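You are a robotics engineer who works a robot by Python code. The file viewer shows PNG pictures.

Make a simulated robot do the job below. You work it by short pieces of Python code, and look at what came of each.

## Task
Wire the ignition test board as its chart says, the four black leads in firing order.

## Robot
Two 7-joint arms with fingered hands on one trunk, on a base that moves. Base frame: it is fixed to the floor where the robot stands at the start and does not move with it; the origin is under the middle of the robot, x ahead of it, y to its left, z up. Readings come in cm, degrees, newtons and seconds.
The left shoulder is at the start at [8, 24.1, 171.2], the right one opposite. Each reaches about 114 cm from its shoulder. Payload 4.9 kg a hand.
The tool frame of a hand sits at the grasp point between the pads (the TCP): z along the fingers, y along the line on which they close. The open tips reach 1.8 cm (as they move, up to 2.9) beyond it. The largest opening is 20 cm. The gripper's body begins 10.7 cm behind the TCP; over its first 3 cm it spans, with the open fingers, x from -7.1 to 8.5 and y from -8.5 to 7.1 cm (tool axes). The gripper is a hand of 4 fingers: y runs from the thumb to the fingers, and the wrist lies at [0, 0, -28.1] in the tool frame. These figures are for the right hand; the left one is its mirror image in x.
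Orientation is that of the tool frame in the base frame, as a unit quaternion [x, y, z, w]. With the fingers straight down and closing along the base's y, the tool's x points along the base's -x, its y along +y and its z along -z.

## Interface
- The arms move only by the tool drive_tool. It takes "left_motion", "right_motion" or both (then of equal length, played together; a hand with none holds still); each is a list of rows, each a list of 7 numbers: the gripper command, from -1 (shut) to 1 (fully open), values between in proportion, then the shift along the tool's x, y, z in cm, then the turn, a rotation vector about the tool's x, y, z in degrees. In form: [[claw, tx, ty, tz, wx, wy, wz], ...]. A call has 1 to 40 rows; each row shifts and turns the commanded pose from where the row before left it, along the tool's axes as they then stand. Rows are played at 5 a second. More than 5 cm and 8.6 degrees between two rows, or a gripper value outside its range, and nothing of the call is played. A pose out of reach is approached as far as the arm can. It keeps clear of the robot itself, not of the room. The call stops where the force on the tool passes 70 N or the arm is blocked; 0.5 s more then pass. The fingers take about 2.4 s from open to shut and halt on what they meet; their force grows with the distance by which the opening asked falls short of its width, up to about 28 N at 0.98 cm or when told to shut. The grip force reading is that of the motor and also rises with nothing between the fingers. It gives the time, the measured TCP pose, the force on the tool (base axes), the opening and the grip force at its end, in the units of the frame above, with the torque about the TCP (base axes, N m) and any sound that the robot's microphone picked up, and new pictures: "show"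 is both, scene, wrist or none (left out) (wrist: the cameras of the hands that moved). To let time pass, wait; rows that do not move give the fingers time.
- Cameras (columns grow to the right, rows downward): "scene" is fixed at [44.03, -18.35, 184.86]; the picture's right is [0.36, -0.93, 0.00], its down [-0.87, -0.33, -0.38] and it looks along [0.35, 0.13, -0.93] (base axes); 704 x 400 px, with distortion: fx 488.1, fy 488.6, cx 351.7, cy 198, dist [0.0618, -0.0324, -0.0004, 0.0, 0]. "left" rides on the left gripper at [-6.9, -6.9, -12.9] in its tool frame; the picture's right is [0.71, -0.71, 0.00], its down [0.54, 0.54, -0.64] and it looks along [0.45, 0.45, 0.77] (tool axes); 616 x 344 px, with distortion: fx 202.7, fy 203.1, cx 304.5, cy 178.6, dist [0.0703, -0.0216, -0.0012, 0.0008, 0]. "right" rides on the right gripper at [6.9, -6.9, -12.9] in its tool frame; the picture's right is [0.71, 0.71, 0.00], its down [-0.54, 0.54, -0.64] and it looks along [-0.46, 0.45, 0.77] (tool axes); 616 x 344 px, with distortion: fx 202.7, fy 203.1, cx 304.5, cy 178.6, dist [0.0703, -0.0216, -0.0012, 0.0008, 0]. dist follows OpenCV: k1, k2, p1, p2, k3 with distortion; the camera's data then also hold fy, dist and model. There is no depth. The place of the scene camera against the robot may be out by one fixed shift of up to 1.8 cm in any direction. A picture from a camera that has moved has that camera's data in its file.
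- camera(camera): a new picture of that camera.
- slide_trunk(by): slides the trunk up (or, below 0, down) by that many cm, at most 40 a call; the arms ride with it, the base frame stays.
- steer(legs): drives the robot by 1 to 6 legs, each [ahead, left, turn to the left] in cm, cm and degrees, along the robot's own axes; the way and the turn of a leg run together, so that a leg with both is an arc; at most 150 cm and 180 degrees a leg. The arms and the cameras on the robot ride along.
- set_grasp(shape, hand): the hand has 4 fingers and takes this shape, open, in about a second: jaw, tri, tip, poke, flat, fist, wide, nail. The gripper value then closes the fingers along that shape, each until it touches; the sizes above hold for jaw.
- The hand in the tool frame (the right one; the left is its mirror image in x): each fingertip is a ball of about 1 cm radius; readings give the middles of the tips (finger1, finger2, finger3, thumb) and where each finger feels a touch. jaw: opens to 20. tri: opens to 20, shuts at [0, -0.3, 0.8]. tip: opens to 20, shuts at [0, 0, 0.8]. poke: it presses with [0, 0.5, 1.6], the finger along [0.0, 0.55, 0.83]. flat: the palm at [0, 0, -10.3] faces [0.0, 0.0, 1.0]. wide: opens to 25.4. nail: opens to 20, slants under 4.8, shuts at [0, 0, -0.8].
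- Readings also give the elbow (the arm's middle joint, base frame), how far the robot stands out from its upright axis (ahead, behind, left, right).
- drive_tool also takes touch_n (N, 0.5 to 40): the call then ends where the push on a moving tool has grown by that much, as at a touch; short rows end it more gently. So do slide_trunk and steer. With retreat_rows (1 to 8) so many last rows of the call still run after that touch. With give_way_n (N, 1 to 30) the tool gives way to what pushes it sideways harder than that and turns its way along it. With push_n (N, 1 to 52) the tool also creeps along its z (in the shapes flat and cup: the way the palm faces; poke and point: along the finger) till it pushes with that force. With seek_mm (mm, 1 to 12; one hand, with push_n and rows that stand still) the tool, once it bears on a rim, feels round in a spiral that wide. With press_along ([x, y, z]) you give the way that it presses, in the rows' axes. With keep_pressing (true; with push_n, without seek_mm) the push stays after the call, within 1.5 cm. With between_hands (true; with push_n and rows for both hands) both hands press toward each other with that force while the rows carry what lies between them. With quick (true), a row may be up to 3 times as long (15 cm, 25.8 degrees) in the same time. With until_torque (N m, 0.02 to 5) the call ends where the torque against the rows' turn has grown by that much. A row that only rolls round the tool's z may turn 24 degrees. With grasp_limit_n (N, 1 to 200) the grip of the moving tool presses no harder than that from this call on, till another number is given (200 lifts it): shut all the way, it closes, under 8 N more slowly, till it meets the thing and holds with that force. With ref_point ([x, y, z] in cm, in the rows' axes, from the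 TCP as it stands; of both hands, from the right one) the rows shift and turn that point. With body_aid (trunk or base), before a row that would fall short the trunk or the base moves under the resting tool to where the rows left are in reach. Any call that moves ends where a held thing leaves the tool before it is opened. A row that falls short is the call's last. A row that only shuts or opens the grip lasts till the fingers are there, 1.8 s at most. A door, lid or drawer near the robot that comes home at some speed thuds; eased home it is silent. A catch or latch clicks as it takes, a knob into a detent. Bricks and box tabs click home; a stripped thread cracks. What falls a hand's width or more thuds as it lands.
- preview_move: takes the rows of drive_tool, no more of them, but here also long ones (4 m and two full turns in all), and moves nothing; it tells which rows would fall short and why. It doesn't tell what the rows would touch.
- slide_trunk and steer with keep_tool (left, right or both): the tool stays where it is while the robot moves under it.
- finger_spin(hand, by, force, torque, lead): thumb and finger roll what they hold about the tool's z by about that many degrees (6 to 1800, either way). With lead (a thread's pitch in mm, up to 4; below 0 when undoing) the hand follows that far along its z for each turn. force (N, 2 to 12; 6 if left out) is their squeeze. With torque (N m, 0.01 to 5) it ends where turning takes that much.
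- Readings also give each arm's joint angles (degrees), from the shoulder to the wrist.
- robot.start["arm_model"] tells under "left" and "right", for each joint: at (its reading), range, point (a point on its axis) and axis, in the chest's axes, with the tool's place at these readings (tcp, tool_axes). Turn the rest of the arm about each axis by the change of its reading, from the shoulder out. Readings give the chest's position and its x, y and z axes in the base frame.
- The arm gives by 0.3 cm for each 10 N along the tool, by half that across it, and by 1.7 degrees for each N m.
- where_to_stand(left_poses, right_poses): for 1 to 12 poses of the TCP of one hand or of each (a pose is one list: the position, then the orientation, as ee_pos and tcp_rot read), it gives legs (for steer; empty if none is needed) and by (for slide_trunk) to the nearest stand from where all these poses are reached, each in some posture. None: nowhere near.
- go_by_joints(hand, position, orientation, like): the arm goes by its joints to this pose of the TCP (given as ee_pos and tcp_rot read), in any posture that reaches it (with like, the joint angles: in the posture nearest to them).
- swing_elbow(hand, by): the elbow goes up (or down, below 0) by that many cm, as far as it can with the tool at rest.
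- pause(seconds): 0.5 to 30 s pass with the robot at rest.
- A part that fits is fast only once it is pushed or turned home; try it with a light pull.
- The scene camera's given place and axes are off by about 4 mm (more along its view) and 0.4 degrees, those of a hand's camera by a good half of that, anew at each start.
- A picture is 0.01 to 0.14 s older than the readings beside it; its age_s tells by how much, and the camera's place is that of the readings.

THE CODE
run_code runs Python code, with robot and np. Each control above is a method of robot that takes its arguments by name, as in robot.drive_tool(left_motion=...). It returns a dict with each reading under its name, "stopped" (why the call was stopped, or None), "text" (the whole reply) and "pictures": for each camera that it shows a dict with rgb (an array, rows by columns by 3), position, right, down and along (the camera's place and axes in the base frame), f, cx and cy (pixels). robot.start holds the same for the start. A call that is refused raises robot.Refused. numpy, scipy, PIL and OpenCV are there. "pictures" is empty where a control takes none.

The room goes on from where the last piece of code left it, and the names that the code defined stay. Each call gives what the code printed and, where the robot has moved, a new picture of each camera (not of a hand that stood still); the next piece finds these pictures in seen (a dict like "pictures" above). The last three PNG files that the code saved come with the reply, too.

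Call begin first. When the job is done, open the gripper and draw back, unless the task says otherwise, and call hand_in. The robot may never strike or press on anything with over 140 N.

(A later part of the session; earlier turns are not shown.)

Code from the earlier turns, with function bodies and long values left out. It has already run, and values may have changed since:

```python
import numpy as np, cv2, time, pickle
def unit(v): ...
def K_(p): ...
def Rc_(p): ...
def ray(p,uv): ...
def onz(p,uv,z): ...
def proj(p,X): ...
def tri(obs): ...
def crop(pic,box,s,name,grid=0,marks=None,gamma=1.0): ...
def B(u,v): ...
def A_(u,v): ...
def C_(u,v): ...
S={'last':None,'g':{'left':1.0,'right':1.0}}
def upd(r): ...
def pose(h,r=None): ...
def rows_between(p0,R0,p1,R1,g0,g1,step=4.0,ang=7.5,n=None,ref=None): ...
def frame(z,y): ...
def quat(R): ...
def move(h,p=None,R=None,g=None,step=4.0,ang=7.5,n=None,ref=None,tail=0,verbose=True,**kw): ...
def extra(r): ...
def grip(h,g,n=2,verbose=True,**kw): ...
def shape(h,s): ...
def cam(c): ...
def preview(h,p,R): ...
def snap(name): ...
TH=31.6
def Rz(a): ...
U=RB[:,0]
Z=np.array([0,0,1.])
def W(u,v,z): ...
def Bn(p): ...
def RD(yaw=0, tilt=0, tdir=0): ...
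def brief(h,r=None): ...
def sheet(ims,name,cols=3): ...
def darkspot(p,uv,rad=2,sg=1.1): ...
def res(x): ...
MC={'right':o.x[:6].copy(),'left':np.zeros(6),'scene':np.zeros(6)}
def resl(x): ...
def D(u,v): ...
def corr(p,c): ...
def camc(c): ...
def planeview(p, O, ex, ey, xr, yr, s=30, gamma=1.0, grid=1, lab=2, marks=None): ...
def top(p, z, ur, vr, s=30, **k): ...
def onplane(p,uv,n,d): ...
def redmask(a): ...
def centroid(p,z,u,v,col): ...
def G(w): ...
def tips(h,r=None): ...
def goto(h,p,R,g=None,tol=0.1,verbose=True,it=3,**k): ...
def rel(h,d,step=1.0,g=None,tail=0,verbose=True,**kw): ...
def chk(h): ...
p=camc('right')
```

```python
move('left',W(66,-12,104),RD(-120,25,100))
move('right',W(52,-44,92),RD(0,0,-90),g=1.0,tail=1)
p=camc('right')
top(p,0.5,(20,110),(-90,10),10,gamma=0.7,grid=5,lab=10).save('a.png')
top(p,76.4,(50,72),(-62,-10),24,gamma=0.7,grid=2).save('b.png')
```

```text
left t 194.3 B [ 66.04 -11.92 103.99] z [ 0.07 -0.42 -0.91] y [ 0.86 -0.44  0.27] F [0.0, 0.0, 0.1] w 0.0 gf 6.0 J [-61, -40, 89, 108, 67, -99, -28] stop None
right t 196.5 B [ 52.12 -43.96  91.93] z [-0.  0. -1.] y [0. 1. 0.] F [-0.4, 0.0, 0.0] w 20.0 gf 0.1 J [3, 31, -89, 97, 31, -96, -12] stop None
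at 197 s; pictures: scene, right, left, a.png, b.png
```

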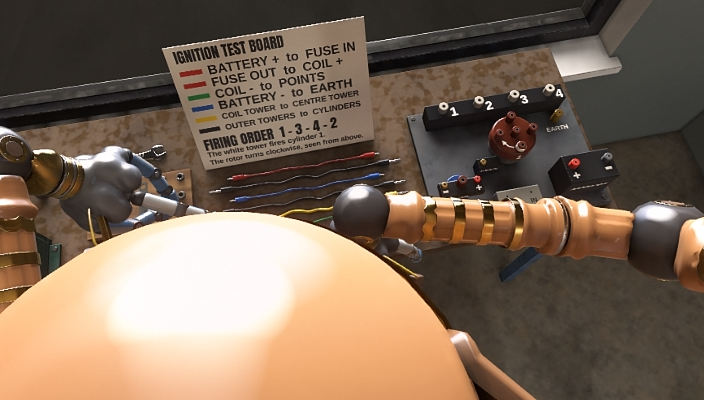

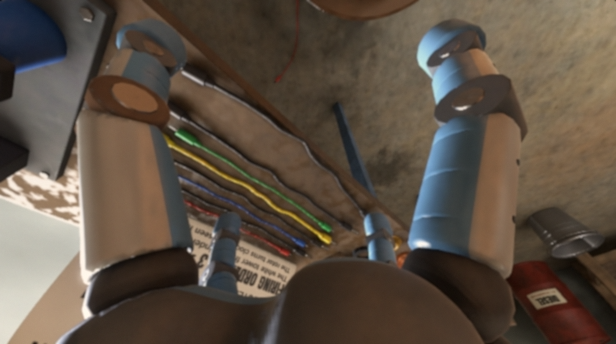

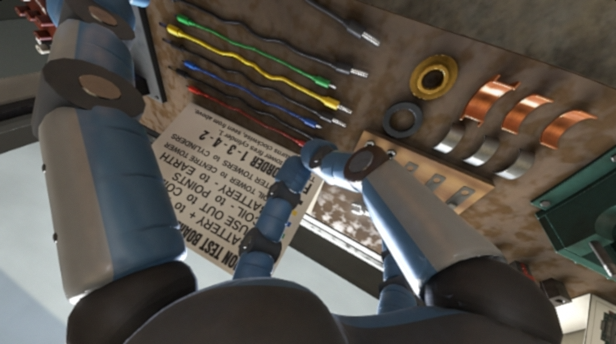

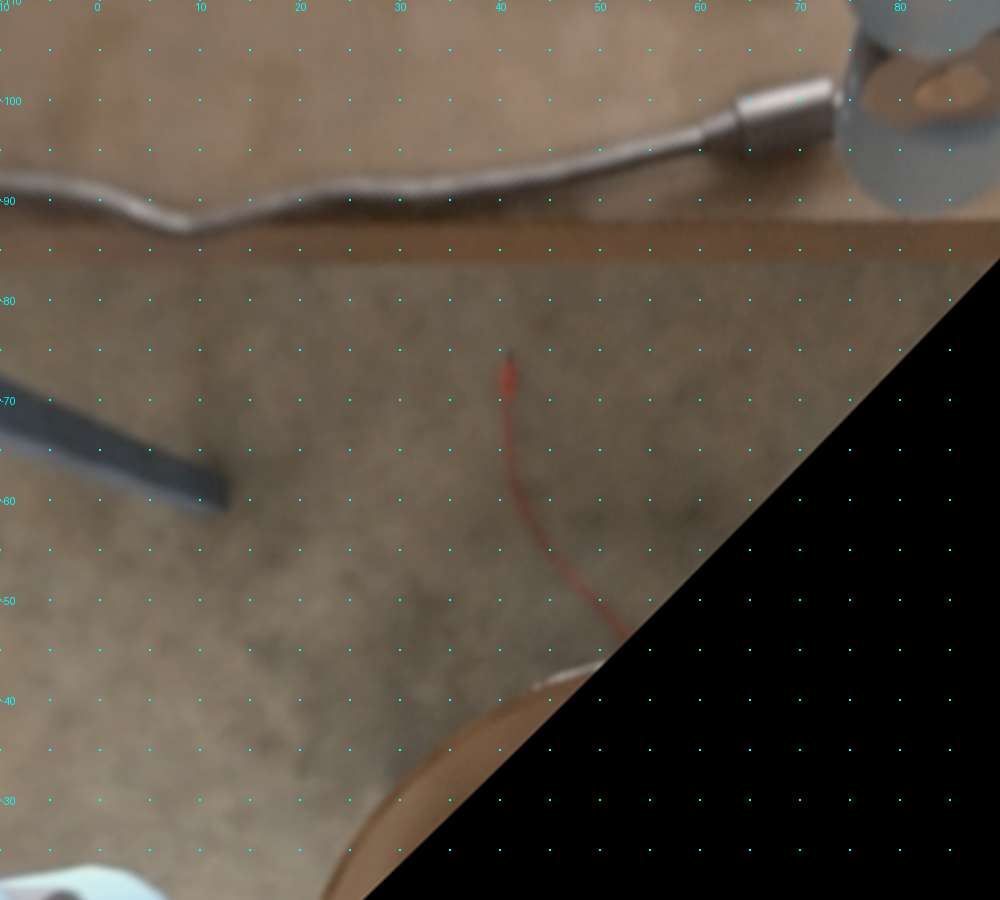

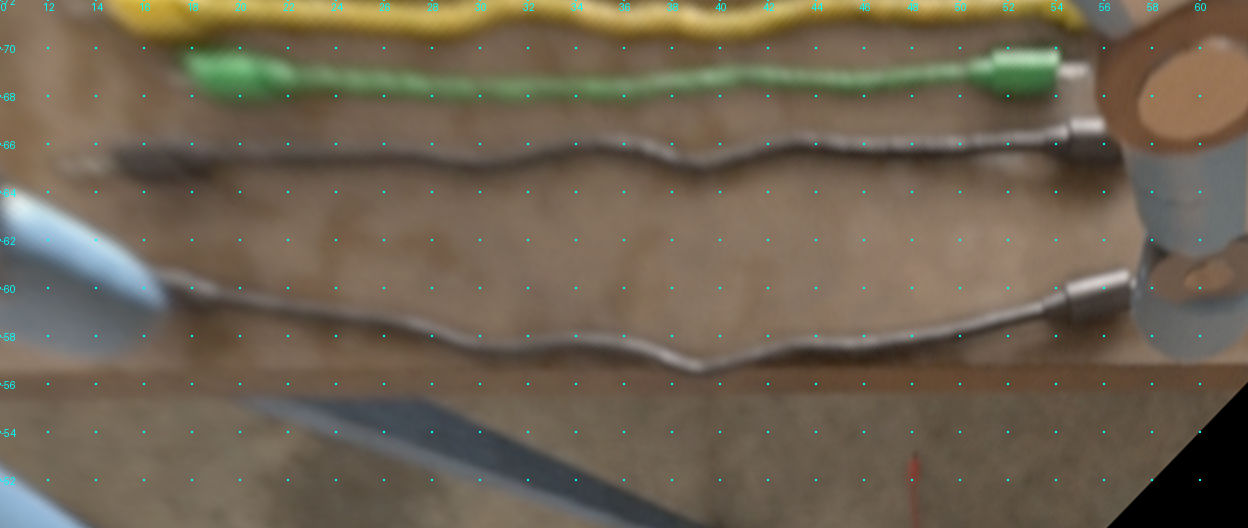

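```python
move('right',W(52.5,-40,86),RD(45),g=G(1.0))
goto('right',W(52.8,-39.5,78.05),RD(45))
r=rel('right',U*5.4,0.3,touch_n=6)
r=rel('right',-U*1.0+Z*1.0,0.5)
move('right',W(57,-39.5,90),RD(45),g=1.0,tail=2)
p=camc('right')
top(p,76.4,(50,72),(-62,-10),24,gamma=0.7,grid=2).save('b.png')
```

```text
right t 200.7 B [ 52.45 -39.86  85.99] z [-0. -0. -1.] y [-0.71  0.71 -0.  ] F [-1.1, 0.6, 0.1] w 9.86 gf 0.2 J [-7, 40, -95, 84, 40, -82, -49] stop None
right t 202.9 B [ 52.88 -39.46  78.04] z [-0.  0. -1.] y [-0.71  0.71  0.  ] F [0.5, 0.6, 0.0] w 0.97 gf 0.0 J [-12, 38, -94, 71, 39, -72, -53] stop None
right t 207.3 B [ 58.28 -39.62  78.23] z [-0.  0. -1.] y [-0.71  0.71  0.  ] F [-1.5, -0.9, 2.7] w 0.85 gf 0.2 J [-15, 41, -91, 63, 44, -69, -58] stop None
    [[1.49, 0.04, 0.78], [0.03, 1.4, 0.81], [-1.5, -0.03, 0.78], [-0.03, -1.55, 0.92]] None
right t 208.4 B [ 57.25 -39.55  79.1 ] z [-0.  0. -1.] y [-0.71  0.71  0.  ] F [0.1, 0.6, 0.0] w 1.03 gf 0.1 J [-14, 40, -91, 67, 43, -71, -57] stop None
    [[1.49, 0.04, 0.78], [0.03, 1.4, 0.81], [-1.5, -0.03, 0.78], [0.1, -1.59, 0.77]] None
right t 210.0 B [ 57.15 -39.68  89.88] z [-0.  0. -1.] y [-0.71  0.71  0.  ] F [-0.3, -0.1, 0.0] w 13.65 gf 0.1 J [-8, 44, -91, 83, 44, -84, -52] stop None
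at 210 s; pictures: scene, right, b.png
```

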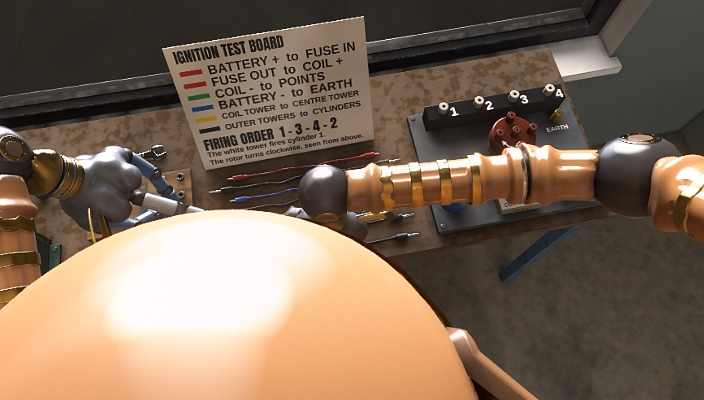

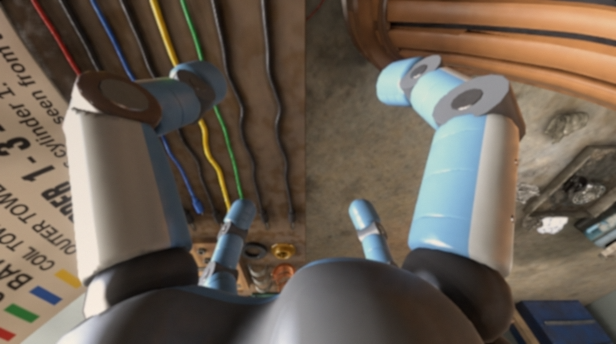

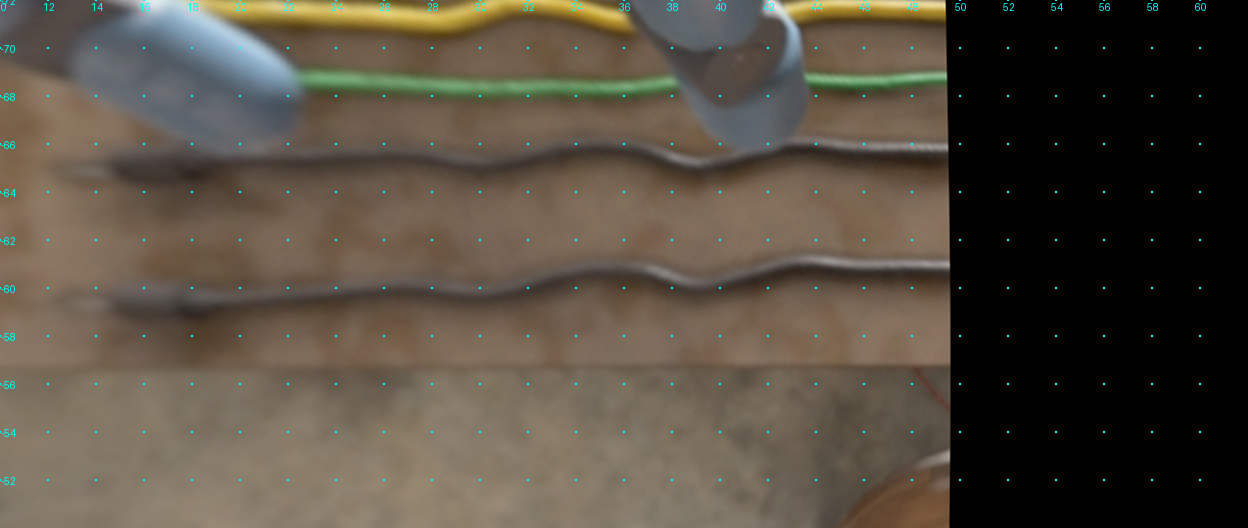

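```python
move('right',W(52,-56,90),RD(-45),g=1.0,tail=2)
p=camc('right')
top(p,0.5,(30,85),(-80,-25),16,gamma=0.6,grid=5,lab=10).save('a.png')
print(Bn([*S['last']['robot x, y, heading'][:2],0]))
```

```text
right t 215.7 B [ 51.9  -56.    90.19] z [ 0.  0. -1.] y [0.71 0.71 0.  ] F [-0.6, 0.0, 0.4] w 20.0 gf 0.1 J [39, 21, -106, 106, 20, -99, 14] stop None
[ 14.49 -56.39   0.  ]
at 216 s; pictures: scene, right, a.png
```

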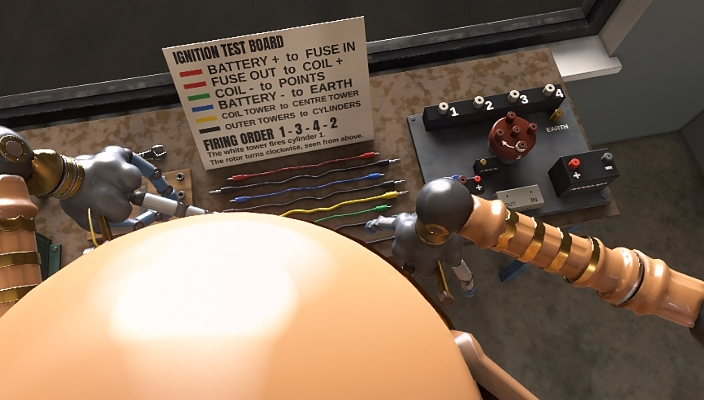

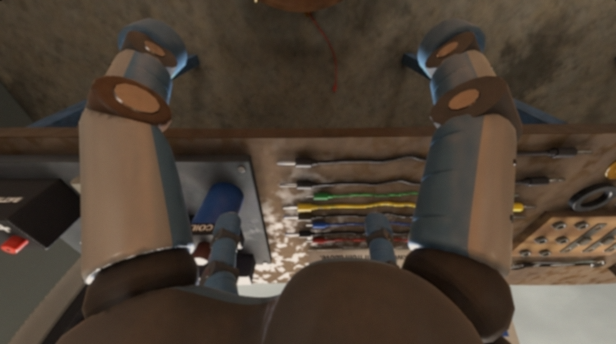

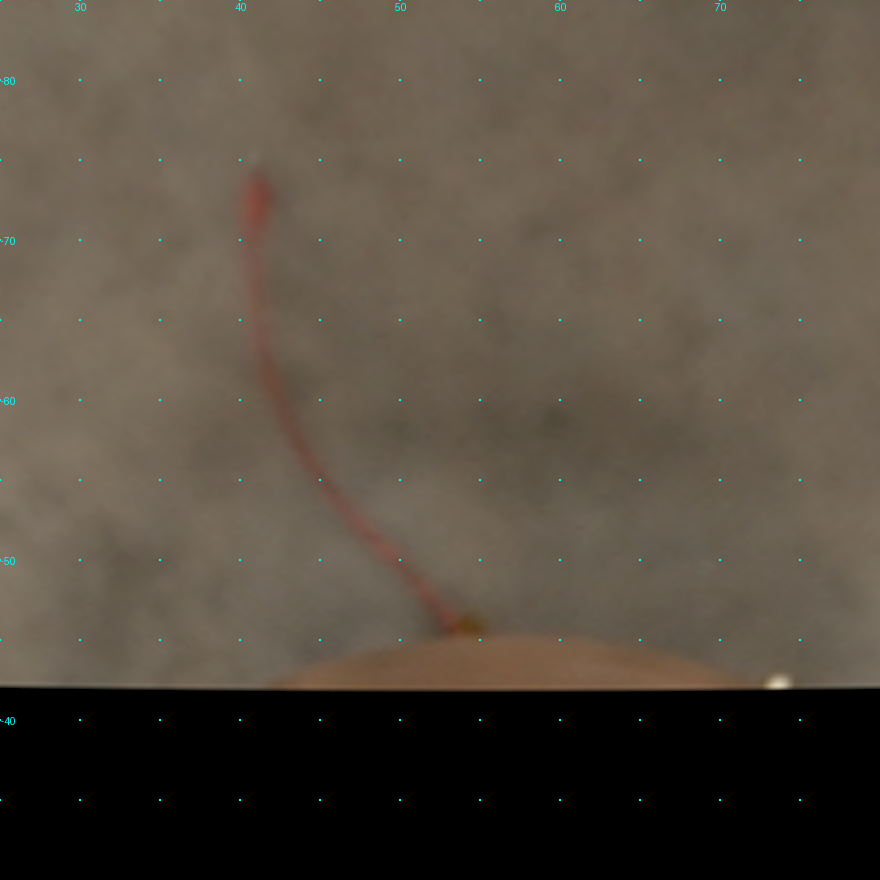

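```python
move('right',W(52,-60,104),RD(-45),g=G(4))
move('right',W(52,-92,108),RD(-30,15,180))
shape('left','jaw');grip('left',G(4),grasp_limit_n=200)
move('left',W(58,-14,108),RD(-60,25,150))
r=upd(robot.go_by_joints(hand='left',position=W(58,-14,108).tolist(),orientation=quat(RD(-45,25,170)),like=[30,0,10,125,0,-100,30]));brief('left');print(Bn(r['left_elbow']))
def steerB(*legs,**kw):
    hd=S['last']['robot x, y, heading'][2];L=[]
    for du,dv,turn in legs:
        d=Rz(-hd)@W(du,dv,0);L.append([float(d[0]),float(d[1]),turn]);hd+=turn
    r=upd(robot.steer(legs=L,**kw));print('base',Bn([*r['robot x, y, heading'][:2],0]),r['robot x, y, heading'][2]-TH,r['stopped']);extra(r);return r
r=steerB((-4,0,0))
r=steerB((-1,-44,0))
brief('left');brief('right')
```

```text
right t 219.3 B [ 51.76 -59.9  104.04] z [ 0. -0. -1.] y [0.71 0.71 0.  ] F [-0.2, 0.1, 0.3] w 12.82 gf 0.1 J [35, 31, -100, 124, 33, -113, 24] stop None
right t 222.4 B [ 52.17 -91.84 107.77] z [ 0.25  0.   -0.97] y [0.49 0.87 0.13] F [0.6, -0.2, -0.1] w 3.96 gf 0.1 J [78, 74, -124, 140, 40, -74, 0] stop None
   off by [ 0.06  0.22 -0.23] 0.4
left w 3.93 gf 0.1 [[-2.9, -0.06, 0.85], [-0.03, 2.92, 0.81], [2.85, 0.01, 0.82], [0.04, -3.03, 0.82]] [] [-0.5, -0.2, -1.0] None
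left t 229.4 B [ 58.01 -13.96 107.84] z [ 0.37 -0.21 -0.9 ] y [0.82 0.53 0.21] F [0.1, -0.1, -0.3] w 3.95 gf 0.2 J [-22, -34, 66, 134, 51, -94, 22] stop None
left t 232.2 B [ 57.89 -14.07 108.03] z [ 0.42 -0.08 -0.91] y [0.65 0.72 0.24] F [0.0, 0.0, -0.1] w 3.95 gf 0.0 J [12, -19, 41, 139, 32, -103, 20] stop None
[ 15.32 -32.11 113.99]
base [ 10.39 -57.08   0.  ] -12.100000000000001 None
base [   9.24 -100.74    0.  ] -12.3 None
left t 236.7 B [ 52.84 -58.07 107.97] z [ 0.42 -0.08 -0.91] y [0.66 0.71 0.24] F [-0.6, -0.1, -0.7] w 3.95 gf 0.0 J [12, -19, 41, 139, 32, -103, 20] stop None
right t 236.7 B [  46.82 -135.92  107.79] z [ 0.26 -0.   -0.97] y [0.49 0.86 0.13] F [-0.1, 0.3, 0.0] w 3.96 gf 0.2 J [78, 74, -124, 140, 40, -74, 0] stop None
at 237 s; pictures: scene, right, left
```

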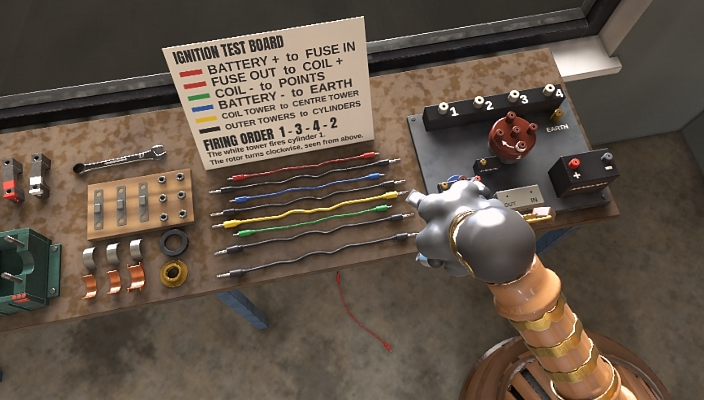

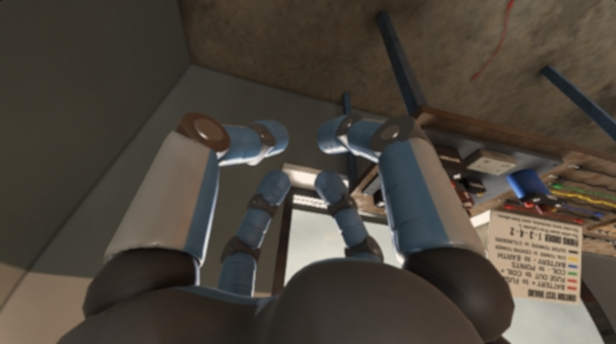

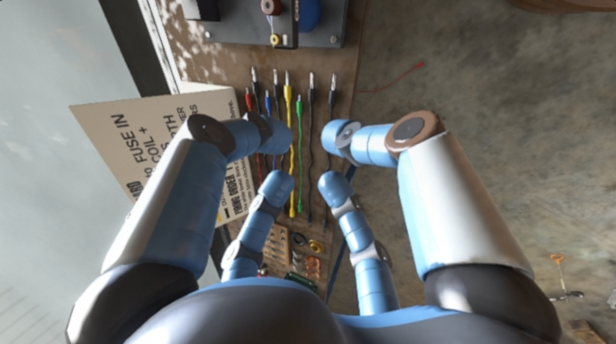

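```python
sc=corr(seen['scene'],MC['scene']);lc=corr(seen['left'],MC['left'])
sheet([top(p,0.6,(35,55),(-66,-46),24,gamma=0.7,grid=2) for p in (sc,lc)],'a.png',2)
print(Bn(S['last']['right_elbow']),Bn(S['last']['left_elbow']),S['last']['trunk travel left (down, up)'])
move('left',W(42,-48,98),RD(-45,5,170))
move('left',W(40,-50,80),RD(-45))
print(Bn(S['last']['left_elbow']))
preview('left',W(40,-55,60),RD(-45))
```

```text
[  14.54 -168.33  143.03] [ 10.73 -76.34 113.85] [-59.0, 25.0]
left t 238.1 B [ 42.05 -47.97  98.11] z [ 0.09 -0.02 -1.  ] y [0.7  0.71 0.05] F [0.7, 0.0, -0.3] w 3.95 gf 0.2 J [9, -18, 53, 124, 20, -109, 4] stop None
left t 240.2 B [ 40.   -50.14  79.99] z [-0.    0.01 -1.  ] y [0.71 0.71 0.  ] F [0.4, -0.6, 0.0] w 3.95 gf 0.0 J [8, -23, 41, 103, 15, -85, 9] stop None
[  7.63 -75.02 114.94]
every row is in reach
left fingertips at the last pose, as now bent (base frame): [[65.8, -26.6, 59.1], [63.6, -23.1, 59.1], [60.0, -25.2, 59.1], [62.2, -28.8, 59.1]]
at 240 s; pictures: scene, left, a.png
```

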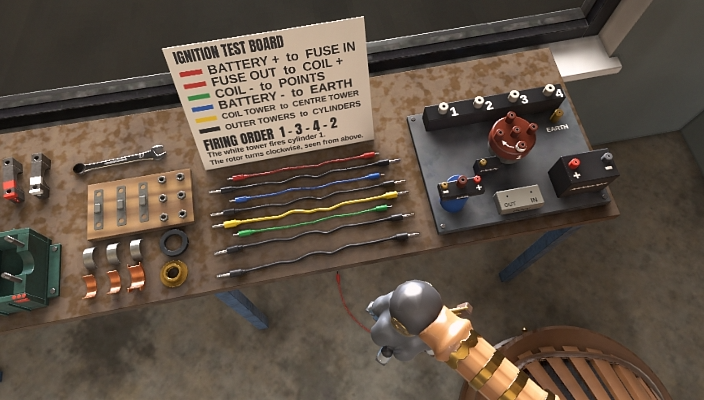

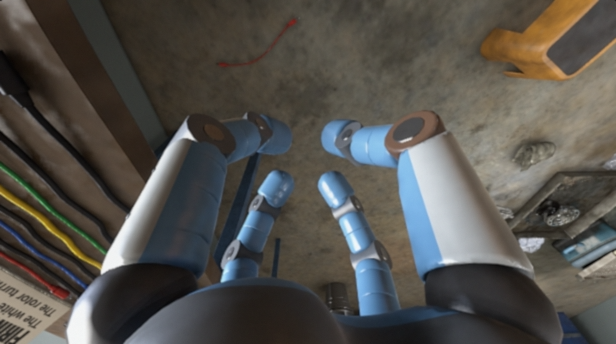

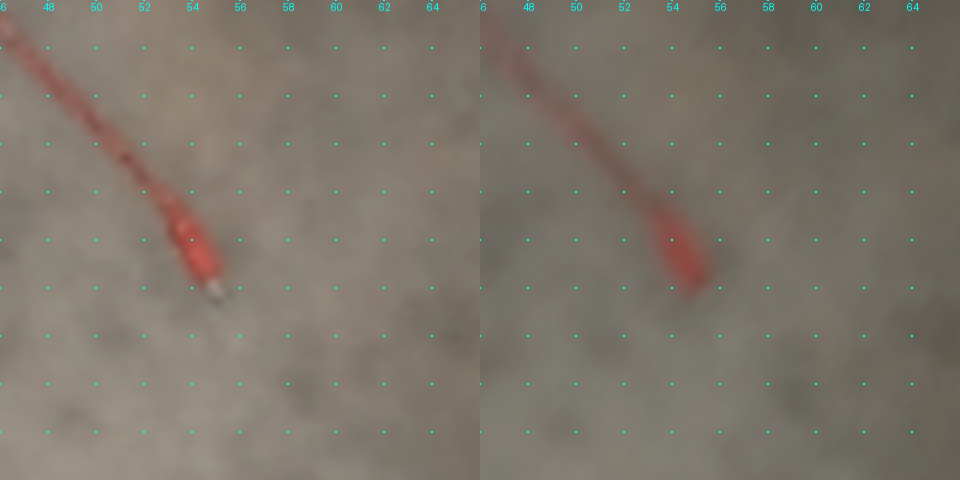

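```python
r=upd(robot.slide_trunk(by=-30));brief('left')
r=upd(robot.slide_trunk(by=-27));brief('left');print(Bn(r['left_elbow']),Bn(r['right_elbow']),r['chest position'])
move('left',W(43,-54,14),RD(28))
shape('left','nail');grip('left',G(4.5),grasp_limit_n=200)
goto('left',W(44.3,-54.3,8),RD(28));print(Bn(S['last']['left_elbow']))
lc=camc('left')
sheet([top(lc,0.6,(38,52),(-61,-47),44,gamma=0.7)],'a.png',1)
```

```text
left t 244.4 B [ 40.09 -50.14  50.15] z [-0.    0.01 -1.  ] y [0.71 0.71 0.  ] F [0.5, 0.0, 0.8] w 3.95 gf 0.1 J [8, -23, 41, 103, 15, -85, 9] stop None
left t 248.3 B [ 39.95 -49.97  22.97] z [-0.    0.01 -1.  ] y [0.71 0.71 0.  ] F [-0.7, 0.5, -0.5] w 3.95 gf 0.1 J [8, -23, 41, 103, 15, -85, 9] stop None
[  7.5  -74.85  58.26] [  14.59 -168.1    86.13] [60.8, -80.93, 100.44]
left t 250.7 B [ 43.12 -54.14  14.06] z [-0.  0. -1.] y [-0.47  0.88  0.  ] F [-0.2, -0.9, 0.0] w 3.95 gf 0.0 J [26, -15, 24, 90, 6, -75, 78] stop None
left w 4.39 gf 0.2 [[-14.59, 0.04, -1.3], [-0.07, 3.23, -0.85], [14.56, -0.01, -1.24], [0.02, -3.14, -0.74]] [] [-0.5, -0.7, 0.9] None
left t 258.8 B [ 44.35 -54.25   7.96] z [ 0.  0. -1.] y [-0.47  0.88  0.  ] F [0.0, -0.3, -0.2] w 4.42 gf 0.0 J [26, -11, 25, 77, 5, -67, 77] stop None
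[ 17.03 -78.41  55.98]
at 259 s; pictures: scene, right, left, a.png
```

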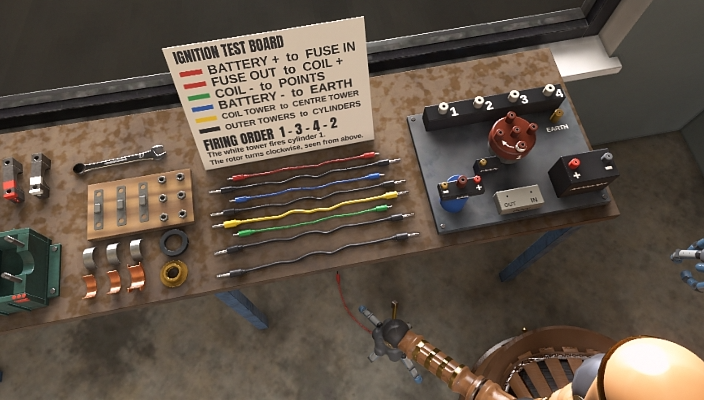

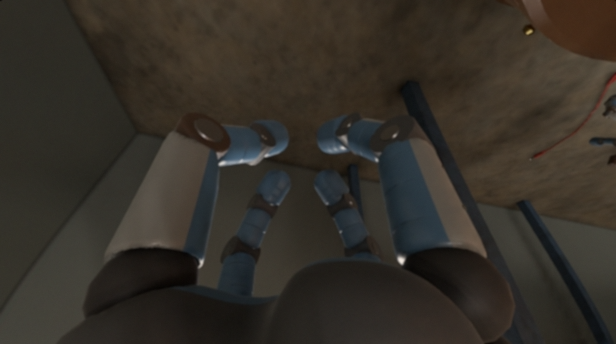

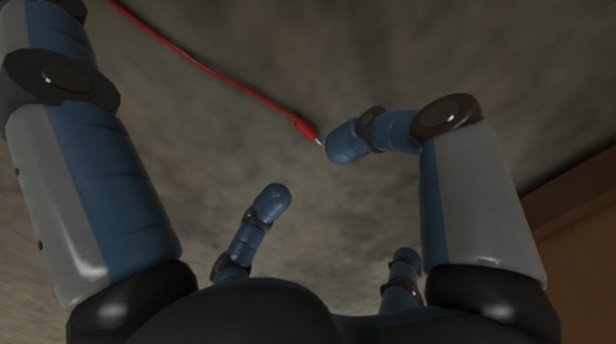

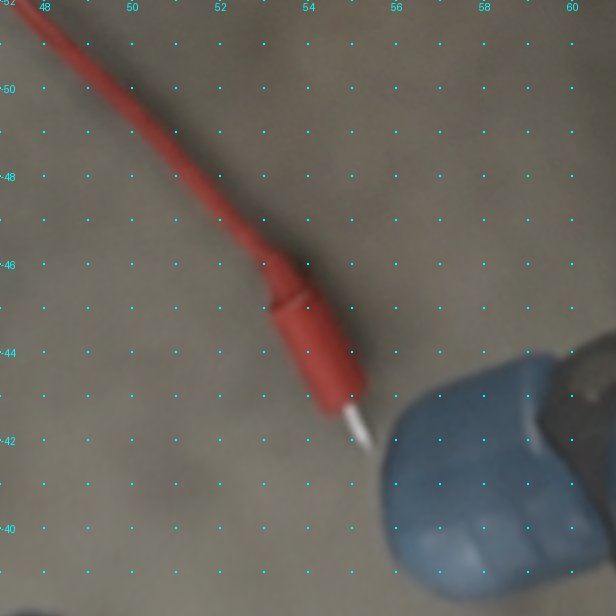

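```python
grip('left',G(2.4))
goto('left',W(44.15,-54.2,1.8),RD(27.6))
r=rel('left',[0,0,-2.0],0.15,touch_n=3)
r=grip('left',S['g']['left'],n=2,push_n=3);brief('left')
r=grip('left',-1,n=5,push_n=3,grasp_limit_n=5);brief('left')
r=rel('left',[0,0,3.2],0.8,tail=2)
p=camc('left');crop(p,(240,110,380,230),6,'a.png',marks=proj(p,tips('left')),gamma=0.6)
```

```text
left w 2.49 gf 0.1 [[-14.58, 0.03, -1.3], [-0.05, 2.13, -0.87], [14.48, 0.0, -1.33], [-0.06, -2.19, -0.8]] [] [0.2, 0.0, 0.0] None
left t 262.0 B [ 44.06 -54.21   1.82] z [ 0.  0. -1.] y [-0.46  0.89  0.  ] F [-0.6, 0.0, 0.4] w 2.41 gf 0.0 J [27, -5, 28, 62, 3, -57, 72] stop None
left t 265.5 B [ 44.25 -54.22   0.09] z [ 0.  0. -1.] y [-0.46  0.89  0.  ] F [-0.2, -0.5, 1.6] w 2.45 gf 0.1 J [27, -3, 29, 57, 2, -54, 71] stop stopped in row 14 (left hand): the force on the tool changed by as much as was asked; the commanded pose now lies on the row's line, as far along as the tool got
    [[-14.61, -0.09, -1.42], [-0.04, 2.15, -0.84], [14.67, -0.04, -1.23], [-0.06, -2.19, -0.8]] [None, [0.0, 2.12, 0.17], None, [0.01, -2.21, 0.23]]
left w 2.44 gf 0.0 [[-14.61, -0.09, -1.42], [-0.04, 2.15, -0.84], [14.67, -0.04, -1.23], [-0.06, -2.19, -0.8]] [('left_touch', [None, [0.04, 2.1, 0.12], None, [0.03, -2.24, 0.13]])] [-0.6, -0.2, 2.6] None
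left t 266.1 B [ 44.2  -54.21   0.15] z [ 0.  0. -1.] y [-0.46  0.89  0.  ] F [-0.6, -0.2, 2.6] w 2.44 gf 0.0 J [27, -3, 29, 57, 2, -54, 71] stop None
left w 0.92 gf 5.2 [[-13.78, 0.0, -0.69], [0.0, 1.37, -0.93], [13.8, -0.04, -0.6], [0.01, -1.28, -0.89]] [('left_touch', [[-13.78, -0.02, 0.17], [-0.03, 0.61, -0.56], [13.84, 0.06, 0.23], [0.06, -0.52, -0.61]])] [0.3, 0.1, 3.8] None
left t 267.6 B [ 44.22 -54.2    0.16] z [-0.  0. -1.] y [-0.46  0.89  0.  ] F [0.3, 0.1, 3.8] w 0.92 gf 5.2 J [27, -3, 29, 57, 2, -54, 71] stop None
left t 269.0 B [ 44.13 -54.14   3.15] z [-0.  0. -1.] y [-0.46  0.89  0.  ] F [0.0, -0.3, -0.4] w 0.9 gf 5.2 J [26, -7, 27, 66, 3, -60, 73] stop None
    [[-12.23, 0.01, 0.39], [0.0, 1.37, -0.93], [12.2, 0.02, 0.29], [0.01, -1.28, -0.89]] [None, [-0.08, 0.5, -0.65], None, [0.01, -0.55, -0.69]]
at 269 s; pictures: scene, left, a.png
```

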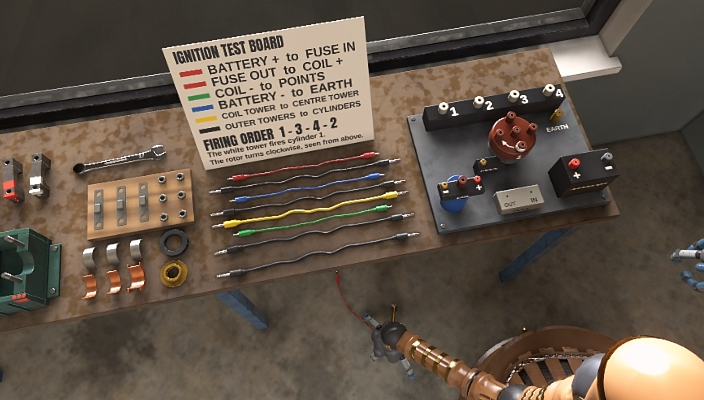

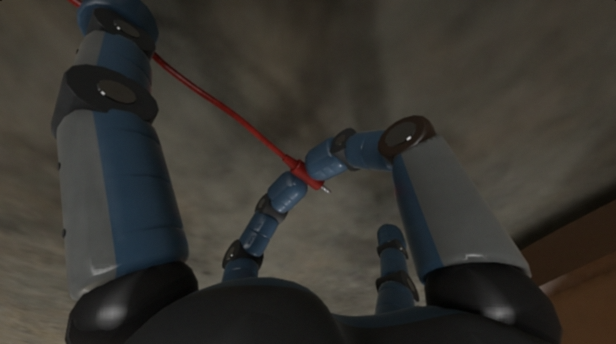

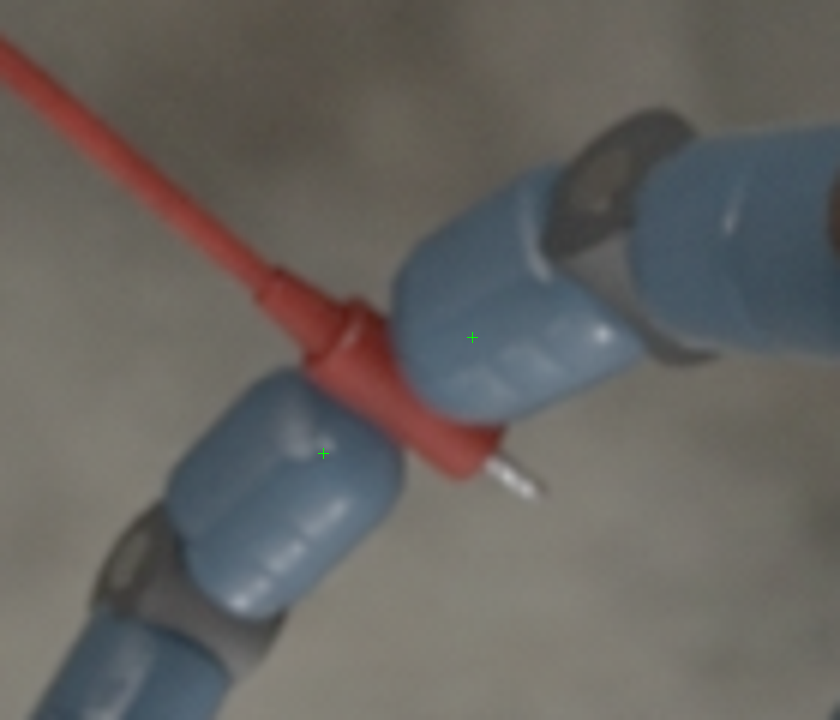

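```python
def hold(h):
    r=S['last'];t=r.get(h+'_touch');f=np.array(r[h+'_fingertips'])
    print('t',r['time'],'w',r[h+'_grip_width'],'gf',r[h+'_grip_force'],'tips',f[1],f[3],'touch',t,r['stopped'])
ims=[]
for i in range(4):
    r=upd(robot.pause(seconds=8));hold('left');ims.append(crop(camc('left'),(270,145,345,205),6,None,gamma=0.6))
sheet(ims,'a.png',2)
```

```text
t 277.0 w 0.9 gf 5.2 tips [ 0.    1.37 -0.93] [ 0.01 -1.28 -0.89] touch [None, [-0.01, 0.61, -0.59], None, [0.02, -0.54, -0.67]] None
t 285.0 w 0.9 gf 5.3 tips [ 0.    1.37 -0.93] [ 0.01 -1.28 -0.89] touch [None, [-0.02, 0.65, -0.58], None, [0.0, -0.49, -0.67]] None
t 293.0 w 0.9 gf 4.9 tips [ 0.    1.37 -0.93] [ 0.01 -1.28 -0.89] touch [None, [0.01, 0.62, -0.55], None, [0.03, -0.49, -0.71]] None
t 301.0 w 0.9 gf 4.7 tips [ 0.    1.37 -0.93] [ 0.01 -1.28 -0.89] touch [None, [-0.07, 0.59, -0.61], None, [-0.02, -0.55, -0.68]] None
at 301 s; pictures: scene, a.png
```

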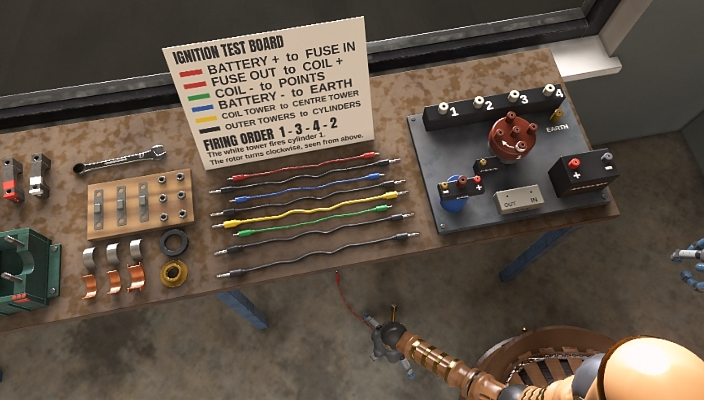

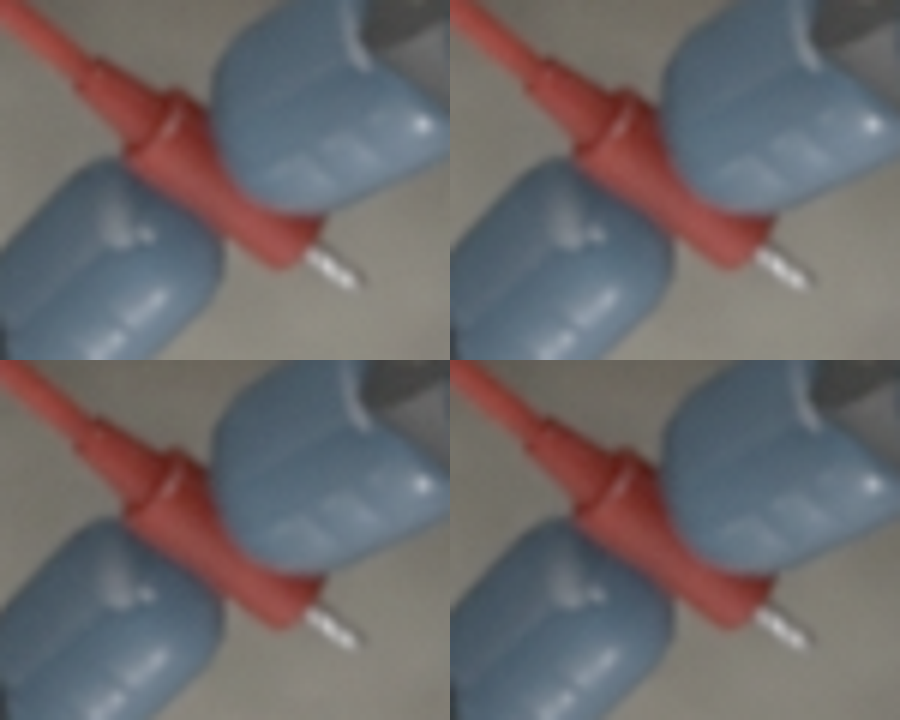

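```python
for lim in (8,12):
    r=grip('left',-1,n=4,verbose=False,grasp_limit_n=lim);hold('left')
ims=[crop(camc('left'),(250,125,345,205),4,None,gamma=0.6)]
for (u,v,z) in [(44,-53.5,10),(44,-52.5,18),(44,-52,26)]:
    r=move('left',W(u,v,z),RD(27.6),step=1.5,verbose=False);hold('left')
    ims.append(crop(camc('left'),(250,125,345,205),4,None,gamma=0.6))
    if r['stopped']:break
sheet(ims,'a.png',2)
```

```text
t 301.9 w 0.82 gf 8.0 tips [ 0.05  1.25 -0.92] [ 0.05 -1.25 -0.86] touch [None, [0.02, 0.61, -0.63], None, [0.0, -0.45, -0.67]] None
t 302.8 w 0.69 gf 12.0 tips [ 0.05  1.25 -0.92] [ 0.05 -1.25 -0.86] touch [None, [0.01, 0.67, -0.62], None, [-0.01, -0.43, -0.72]] None
t 304.3 w 0.68 gf 11.9 tips [ 0.05  1.25 -0.92] [ 0.05 -1.25 -0.86] touch [None, [0.02, 0.52, -0.6], None, [0.01, -0.45, -0.7]] None
t 305.9 w 0.68 gf 12.3 tips [ 0.05  1.25 -0.92] [ 0.05 -1.25 -0.86] touch [None, [0.05, 0.54, -0.61], None, [0.07, -0.48, -0.77]] None
t 307.7 w 0.68 gf 12.1 tips [ 0.05  1.25 -0.92] [ 0.05 -1.25 -0.86] touch [None, [-0.1, 0.6, -0.61], None, [0.0, -0.57, -0.73]] None
at 308 s; pictures: scene, left, a.png
```

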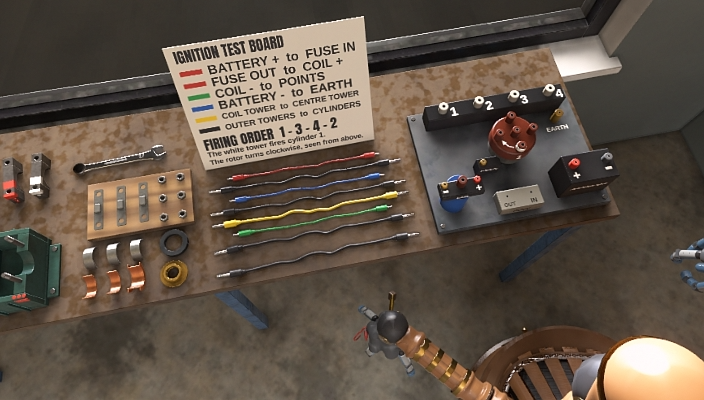

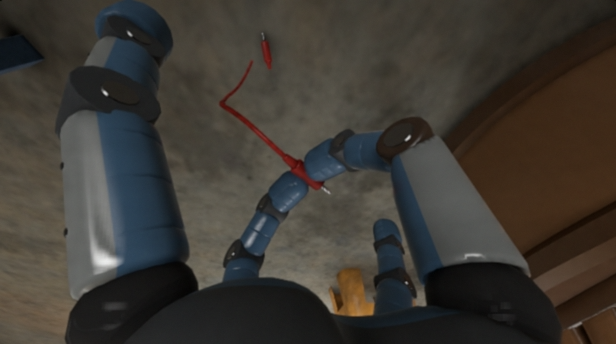

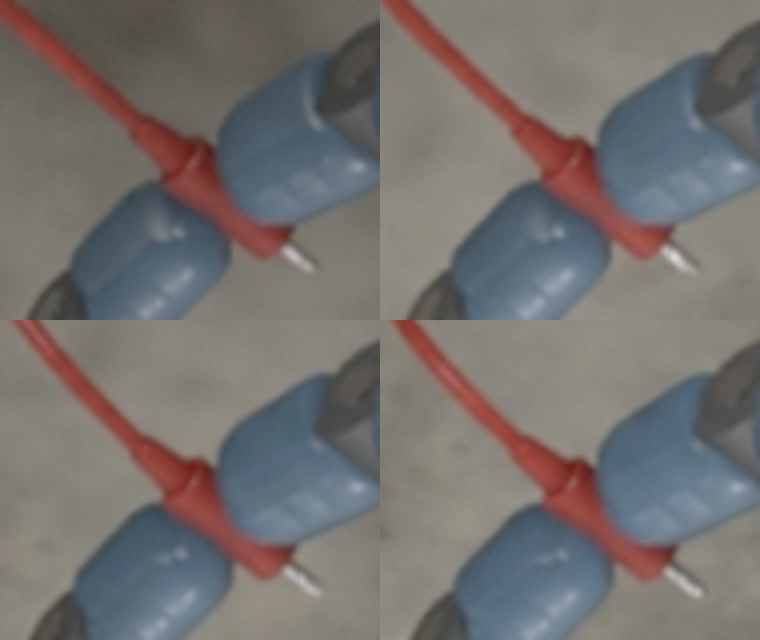

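```python
ims=[crop(seen['left'],(200,15,300,125),5,None,gamma=0.6)]
for i in range(2):
    r=upd(robot.pause(seconds=1));ims.append(crop(camc('left'),(200,15,300,125),5,None,gamma=0.6))
sheet(ims,'a.png',3)
```

```text
at 311 s; pictures: scene, a.png
```

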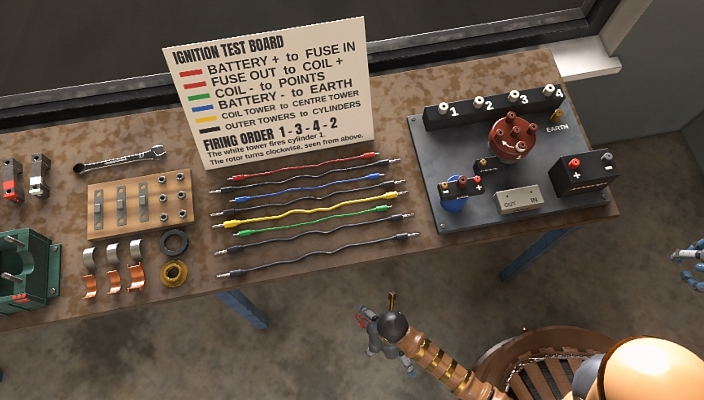

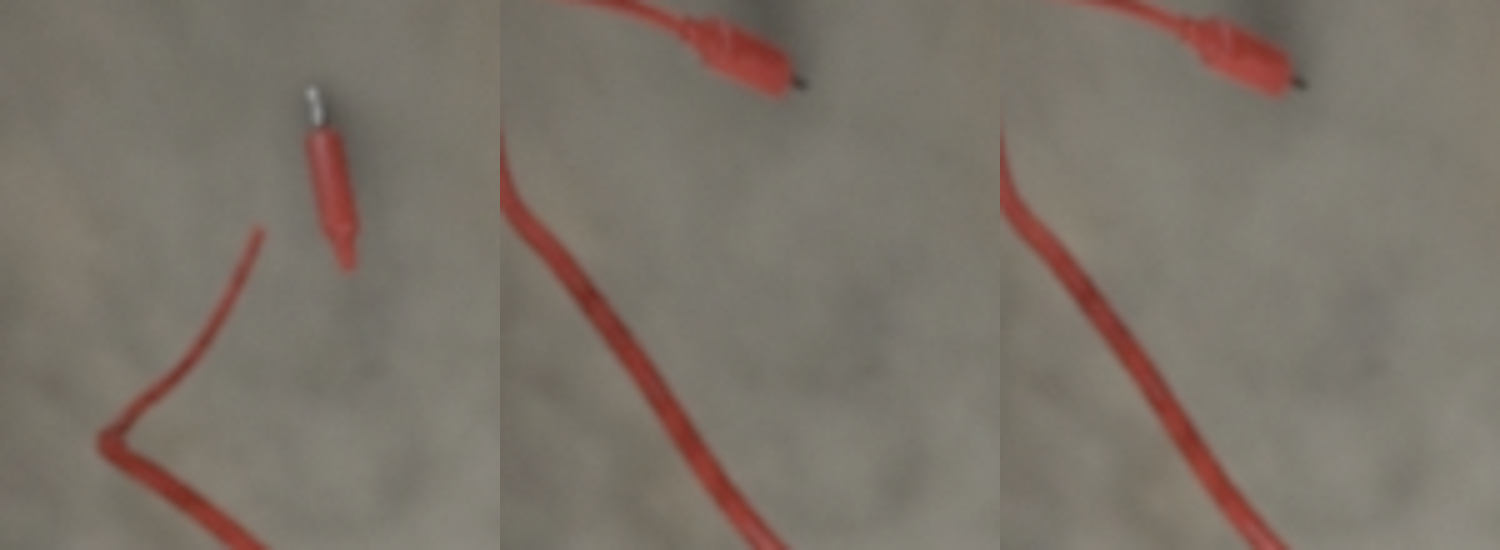

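```python
move('left',W(42,-52,36),RD(45),step=1.5,ang=3);hold('left')
move('left',W(40,-52,40),RD(85,20,120),step=1.5,ang=3);hold('left')
r=upd(robot.slide_trunk(by=30));hold('left');brief('left')
r=upd(robot.slide_trunk(by=32));hold('left');brief('left')
print(r['chest position'],Bn(r['left_elbow']))
preview('left',W(45,-48,120),RD(90,60,110))
```

```text
left t 313.2 B [ 41.87 -52.19  36.02] z [-0.  0. -1.] y [-0.71  0.7   0.  ] F [0.0, 0.0, -0.5] w 0.68 gf 12.1 J [33, -17, 25, 121, 7, -106, 91] stop None
t 313.2 w 0.68 gf 12.1 tips [ 0.05  1.25 -0.92] [ 0.05 -1.25 -0.86] touch [None, [-0.02, 0.64, -0.57], None, [0.01, -0.51, -0.76]] None
left t 316.7 B [ 40.29 -51.88  40.  ] z [ 0.17 -0.3  -0.94] y [-0.98  0.06 -0.2 ] F [0.7, 0.1, -0.2] w 0.68 gf 12.3 J [14, -16, 55, 119, 35, -115, 130] stop None
   off by [0.18 0.25 0.  ] 0.3
t 316.7 w 0.68 gf 12.3 tips [ 0.05  1.25 -0.92] [ 0.05 -1.25 -0.86] touch [None, [0.02, 0.54, -0.62], None, [0.03, -0.45, -0.52]] None
t 320.9 w 0.66 gf 12.1 tips [ 0.05  1.25 -0.92] [ 0.05 -1.25 -0.86] touch [None, [-0.01, 0.59, -0.6], None, [0.0, -0.48, -0.58]] None
left t 320.9 B [ 40.27 -51.89  69.93] z [ 0.17 -0.3  -0.94] y [-0.98  0.06 -0.2 ] F [-0.2, -0.6, 0.4] w 0.66 gf 12.1 J [14, -16, 55, 119, 35, -115, 130] stop None
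t 325.6 w 0.66 gf 12.1 tips [ 0.01  1.22 -0.96] [ 0.05 -1.25 -0.86] touch [None, [-0.07, 0.61, -0.64], None, [-0.08, -0.48, -0.68]] None
left t 325.6 B [ 40.2  -51.9  101.89] z [ 0.17 -0.3  -0.94] y [-0.98  0.06 -0.2 ] F [-0.3, -0.2, -0.6] w 0.66 gf 12.1 J [14, -16, 55, 119, 35, -115, 130] stop None
[60.93, -80.89, 162.15] [ 11.77 -76.03 118.7 ]
every row is in reach
left fingertips at the last pose, as now bent (base frame): [[62.0, -11.1, 110.3], [61.9, -17.6, 120.2], [65.6, -24.1, 129.3], [63.6, -16.0, 120.9]]
at 326 s; pictures: scene, right, left
```

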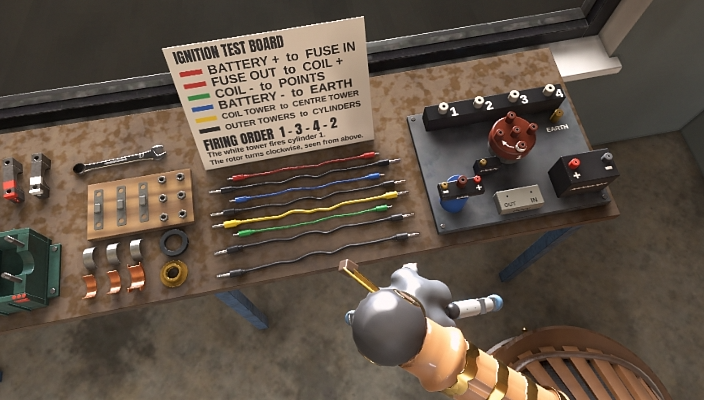

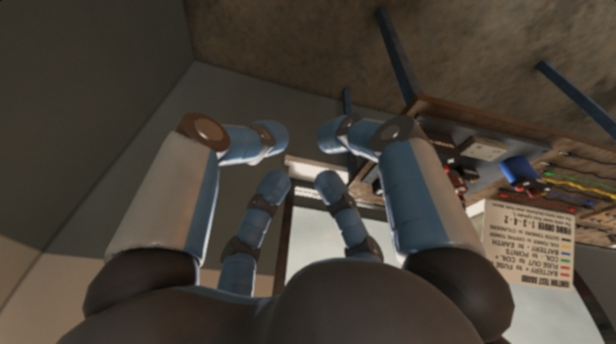

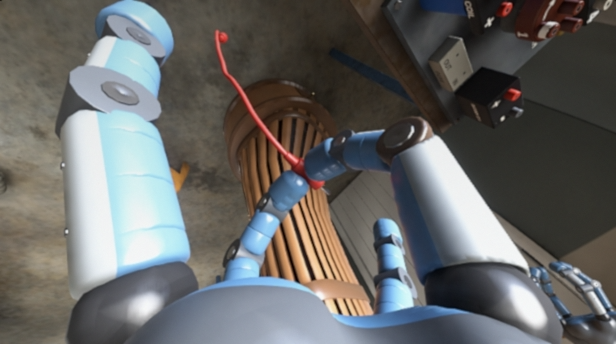

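```python
ims=[crop(seen['left'],(250,125,345,205),5,None,gamma=0.8)]
r=move('left',W(48,-50,118),RD(85,45,115),step=2,ang=3);hold('left')
ims.append(crop(camc('left'),(250,125,345,205),5,None,gamma=0.8))
sheet(ims,'a.png',2);print(Bn(r['left_elbow']))
```

```text
left t 331.7 B [ 47.81 -49.9  118.1 ] z [ 0.3  -0.64 -0.71] y [-0.93 -0.05 -0.35] F [-0.1, -0.1, -0.6] w 0.69 gf 11.8 J [-35, -43, 90, 110, 91, -102, 159] stop None
t 331.7 w 0.69 gf 11.8 tips [ 0.01  1.22 -0.96] [ 0.05 -1.25 -0.86] touch [None, [0.06, 0.6, -0.48], None, [0.0, -0.53, -0.57]] None
[  4.65 -53.34 129.94]
at 332 s; pictures: scene, left, a.png
```

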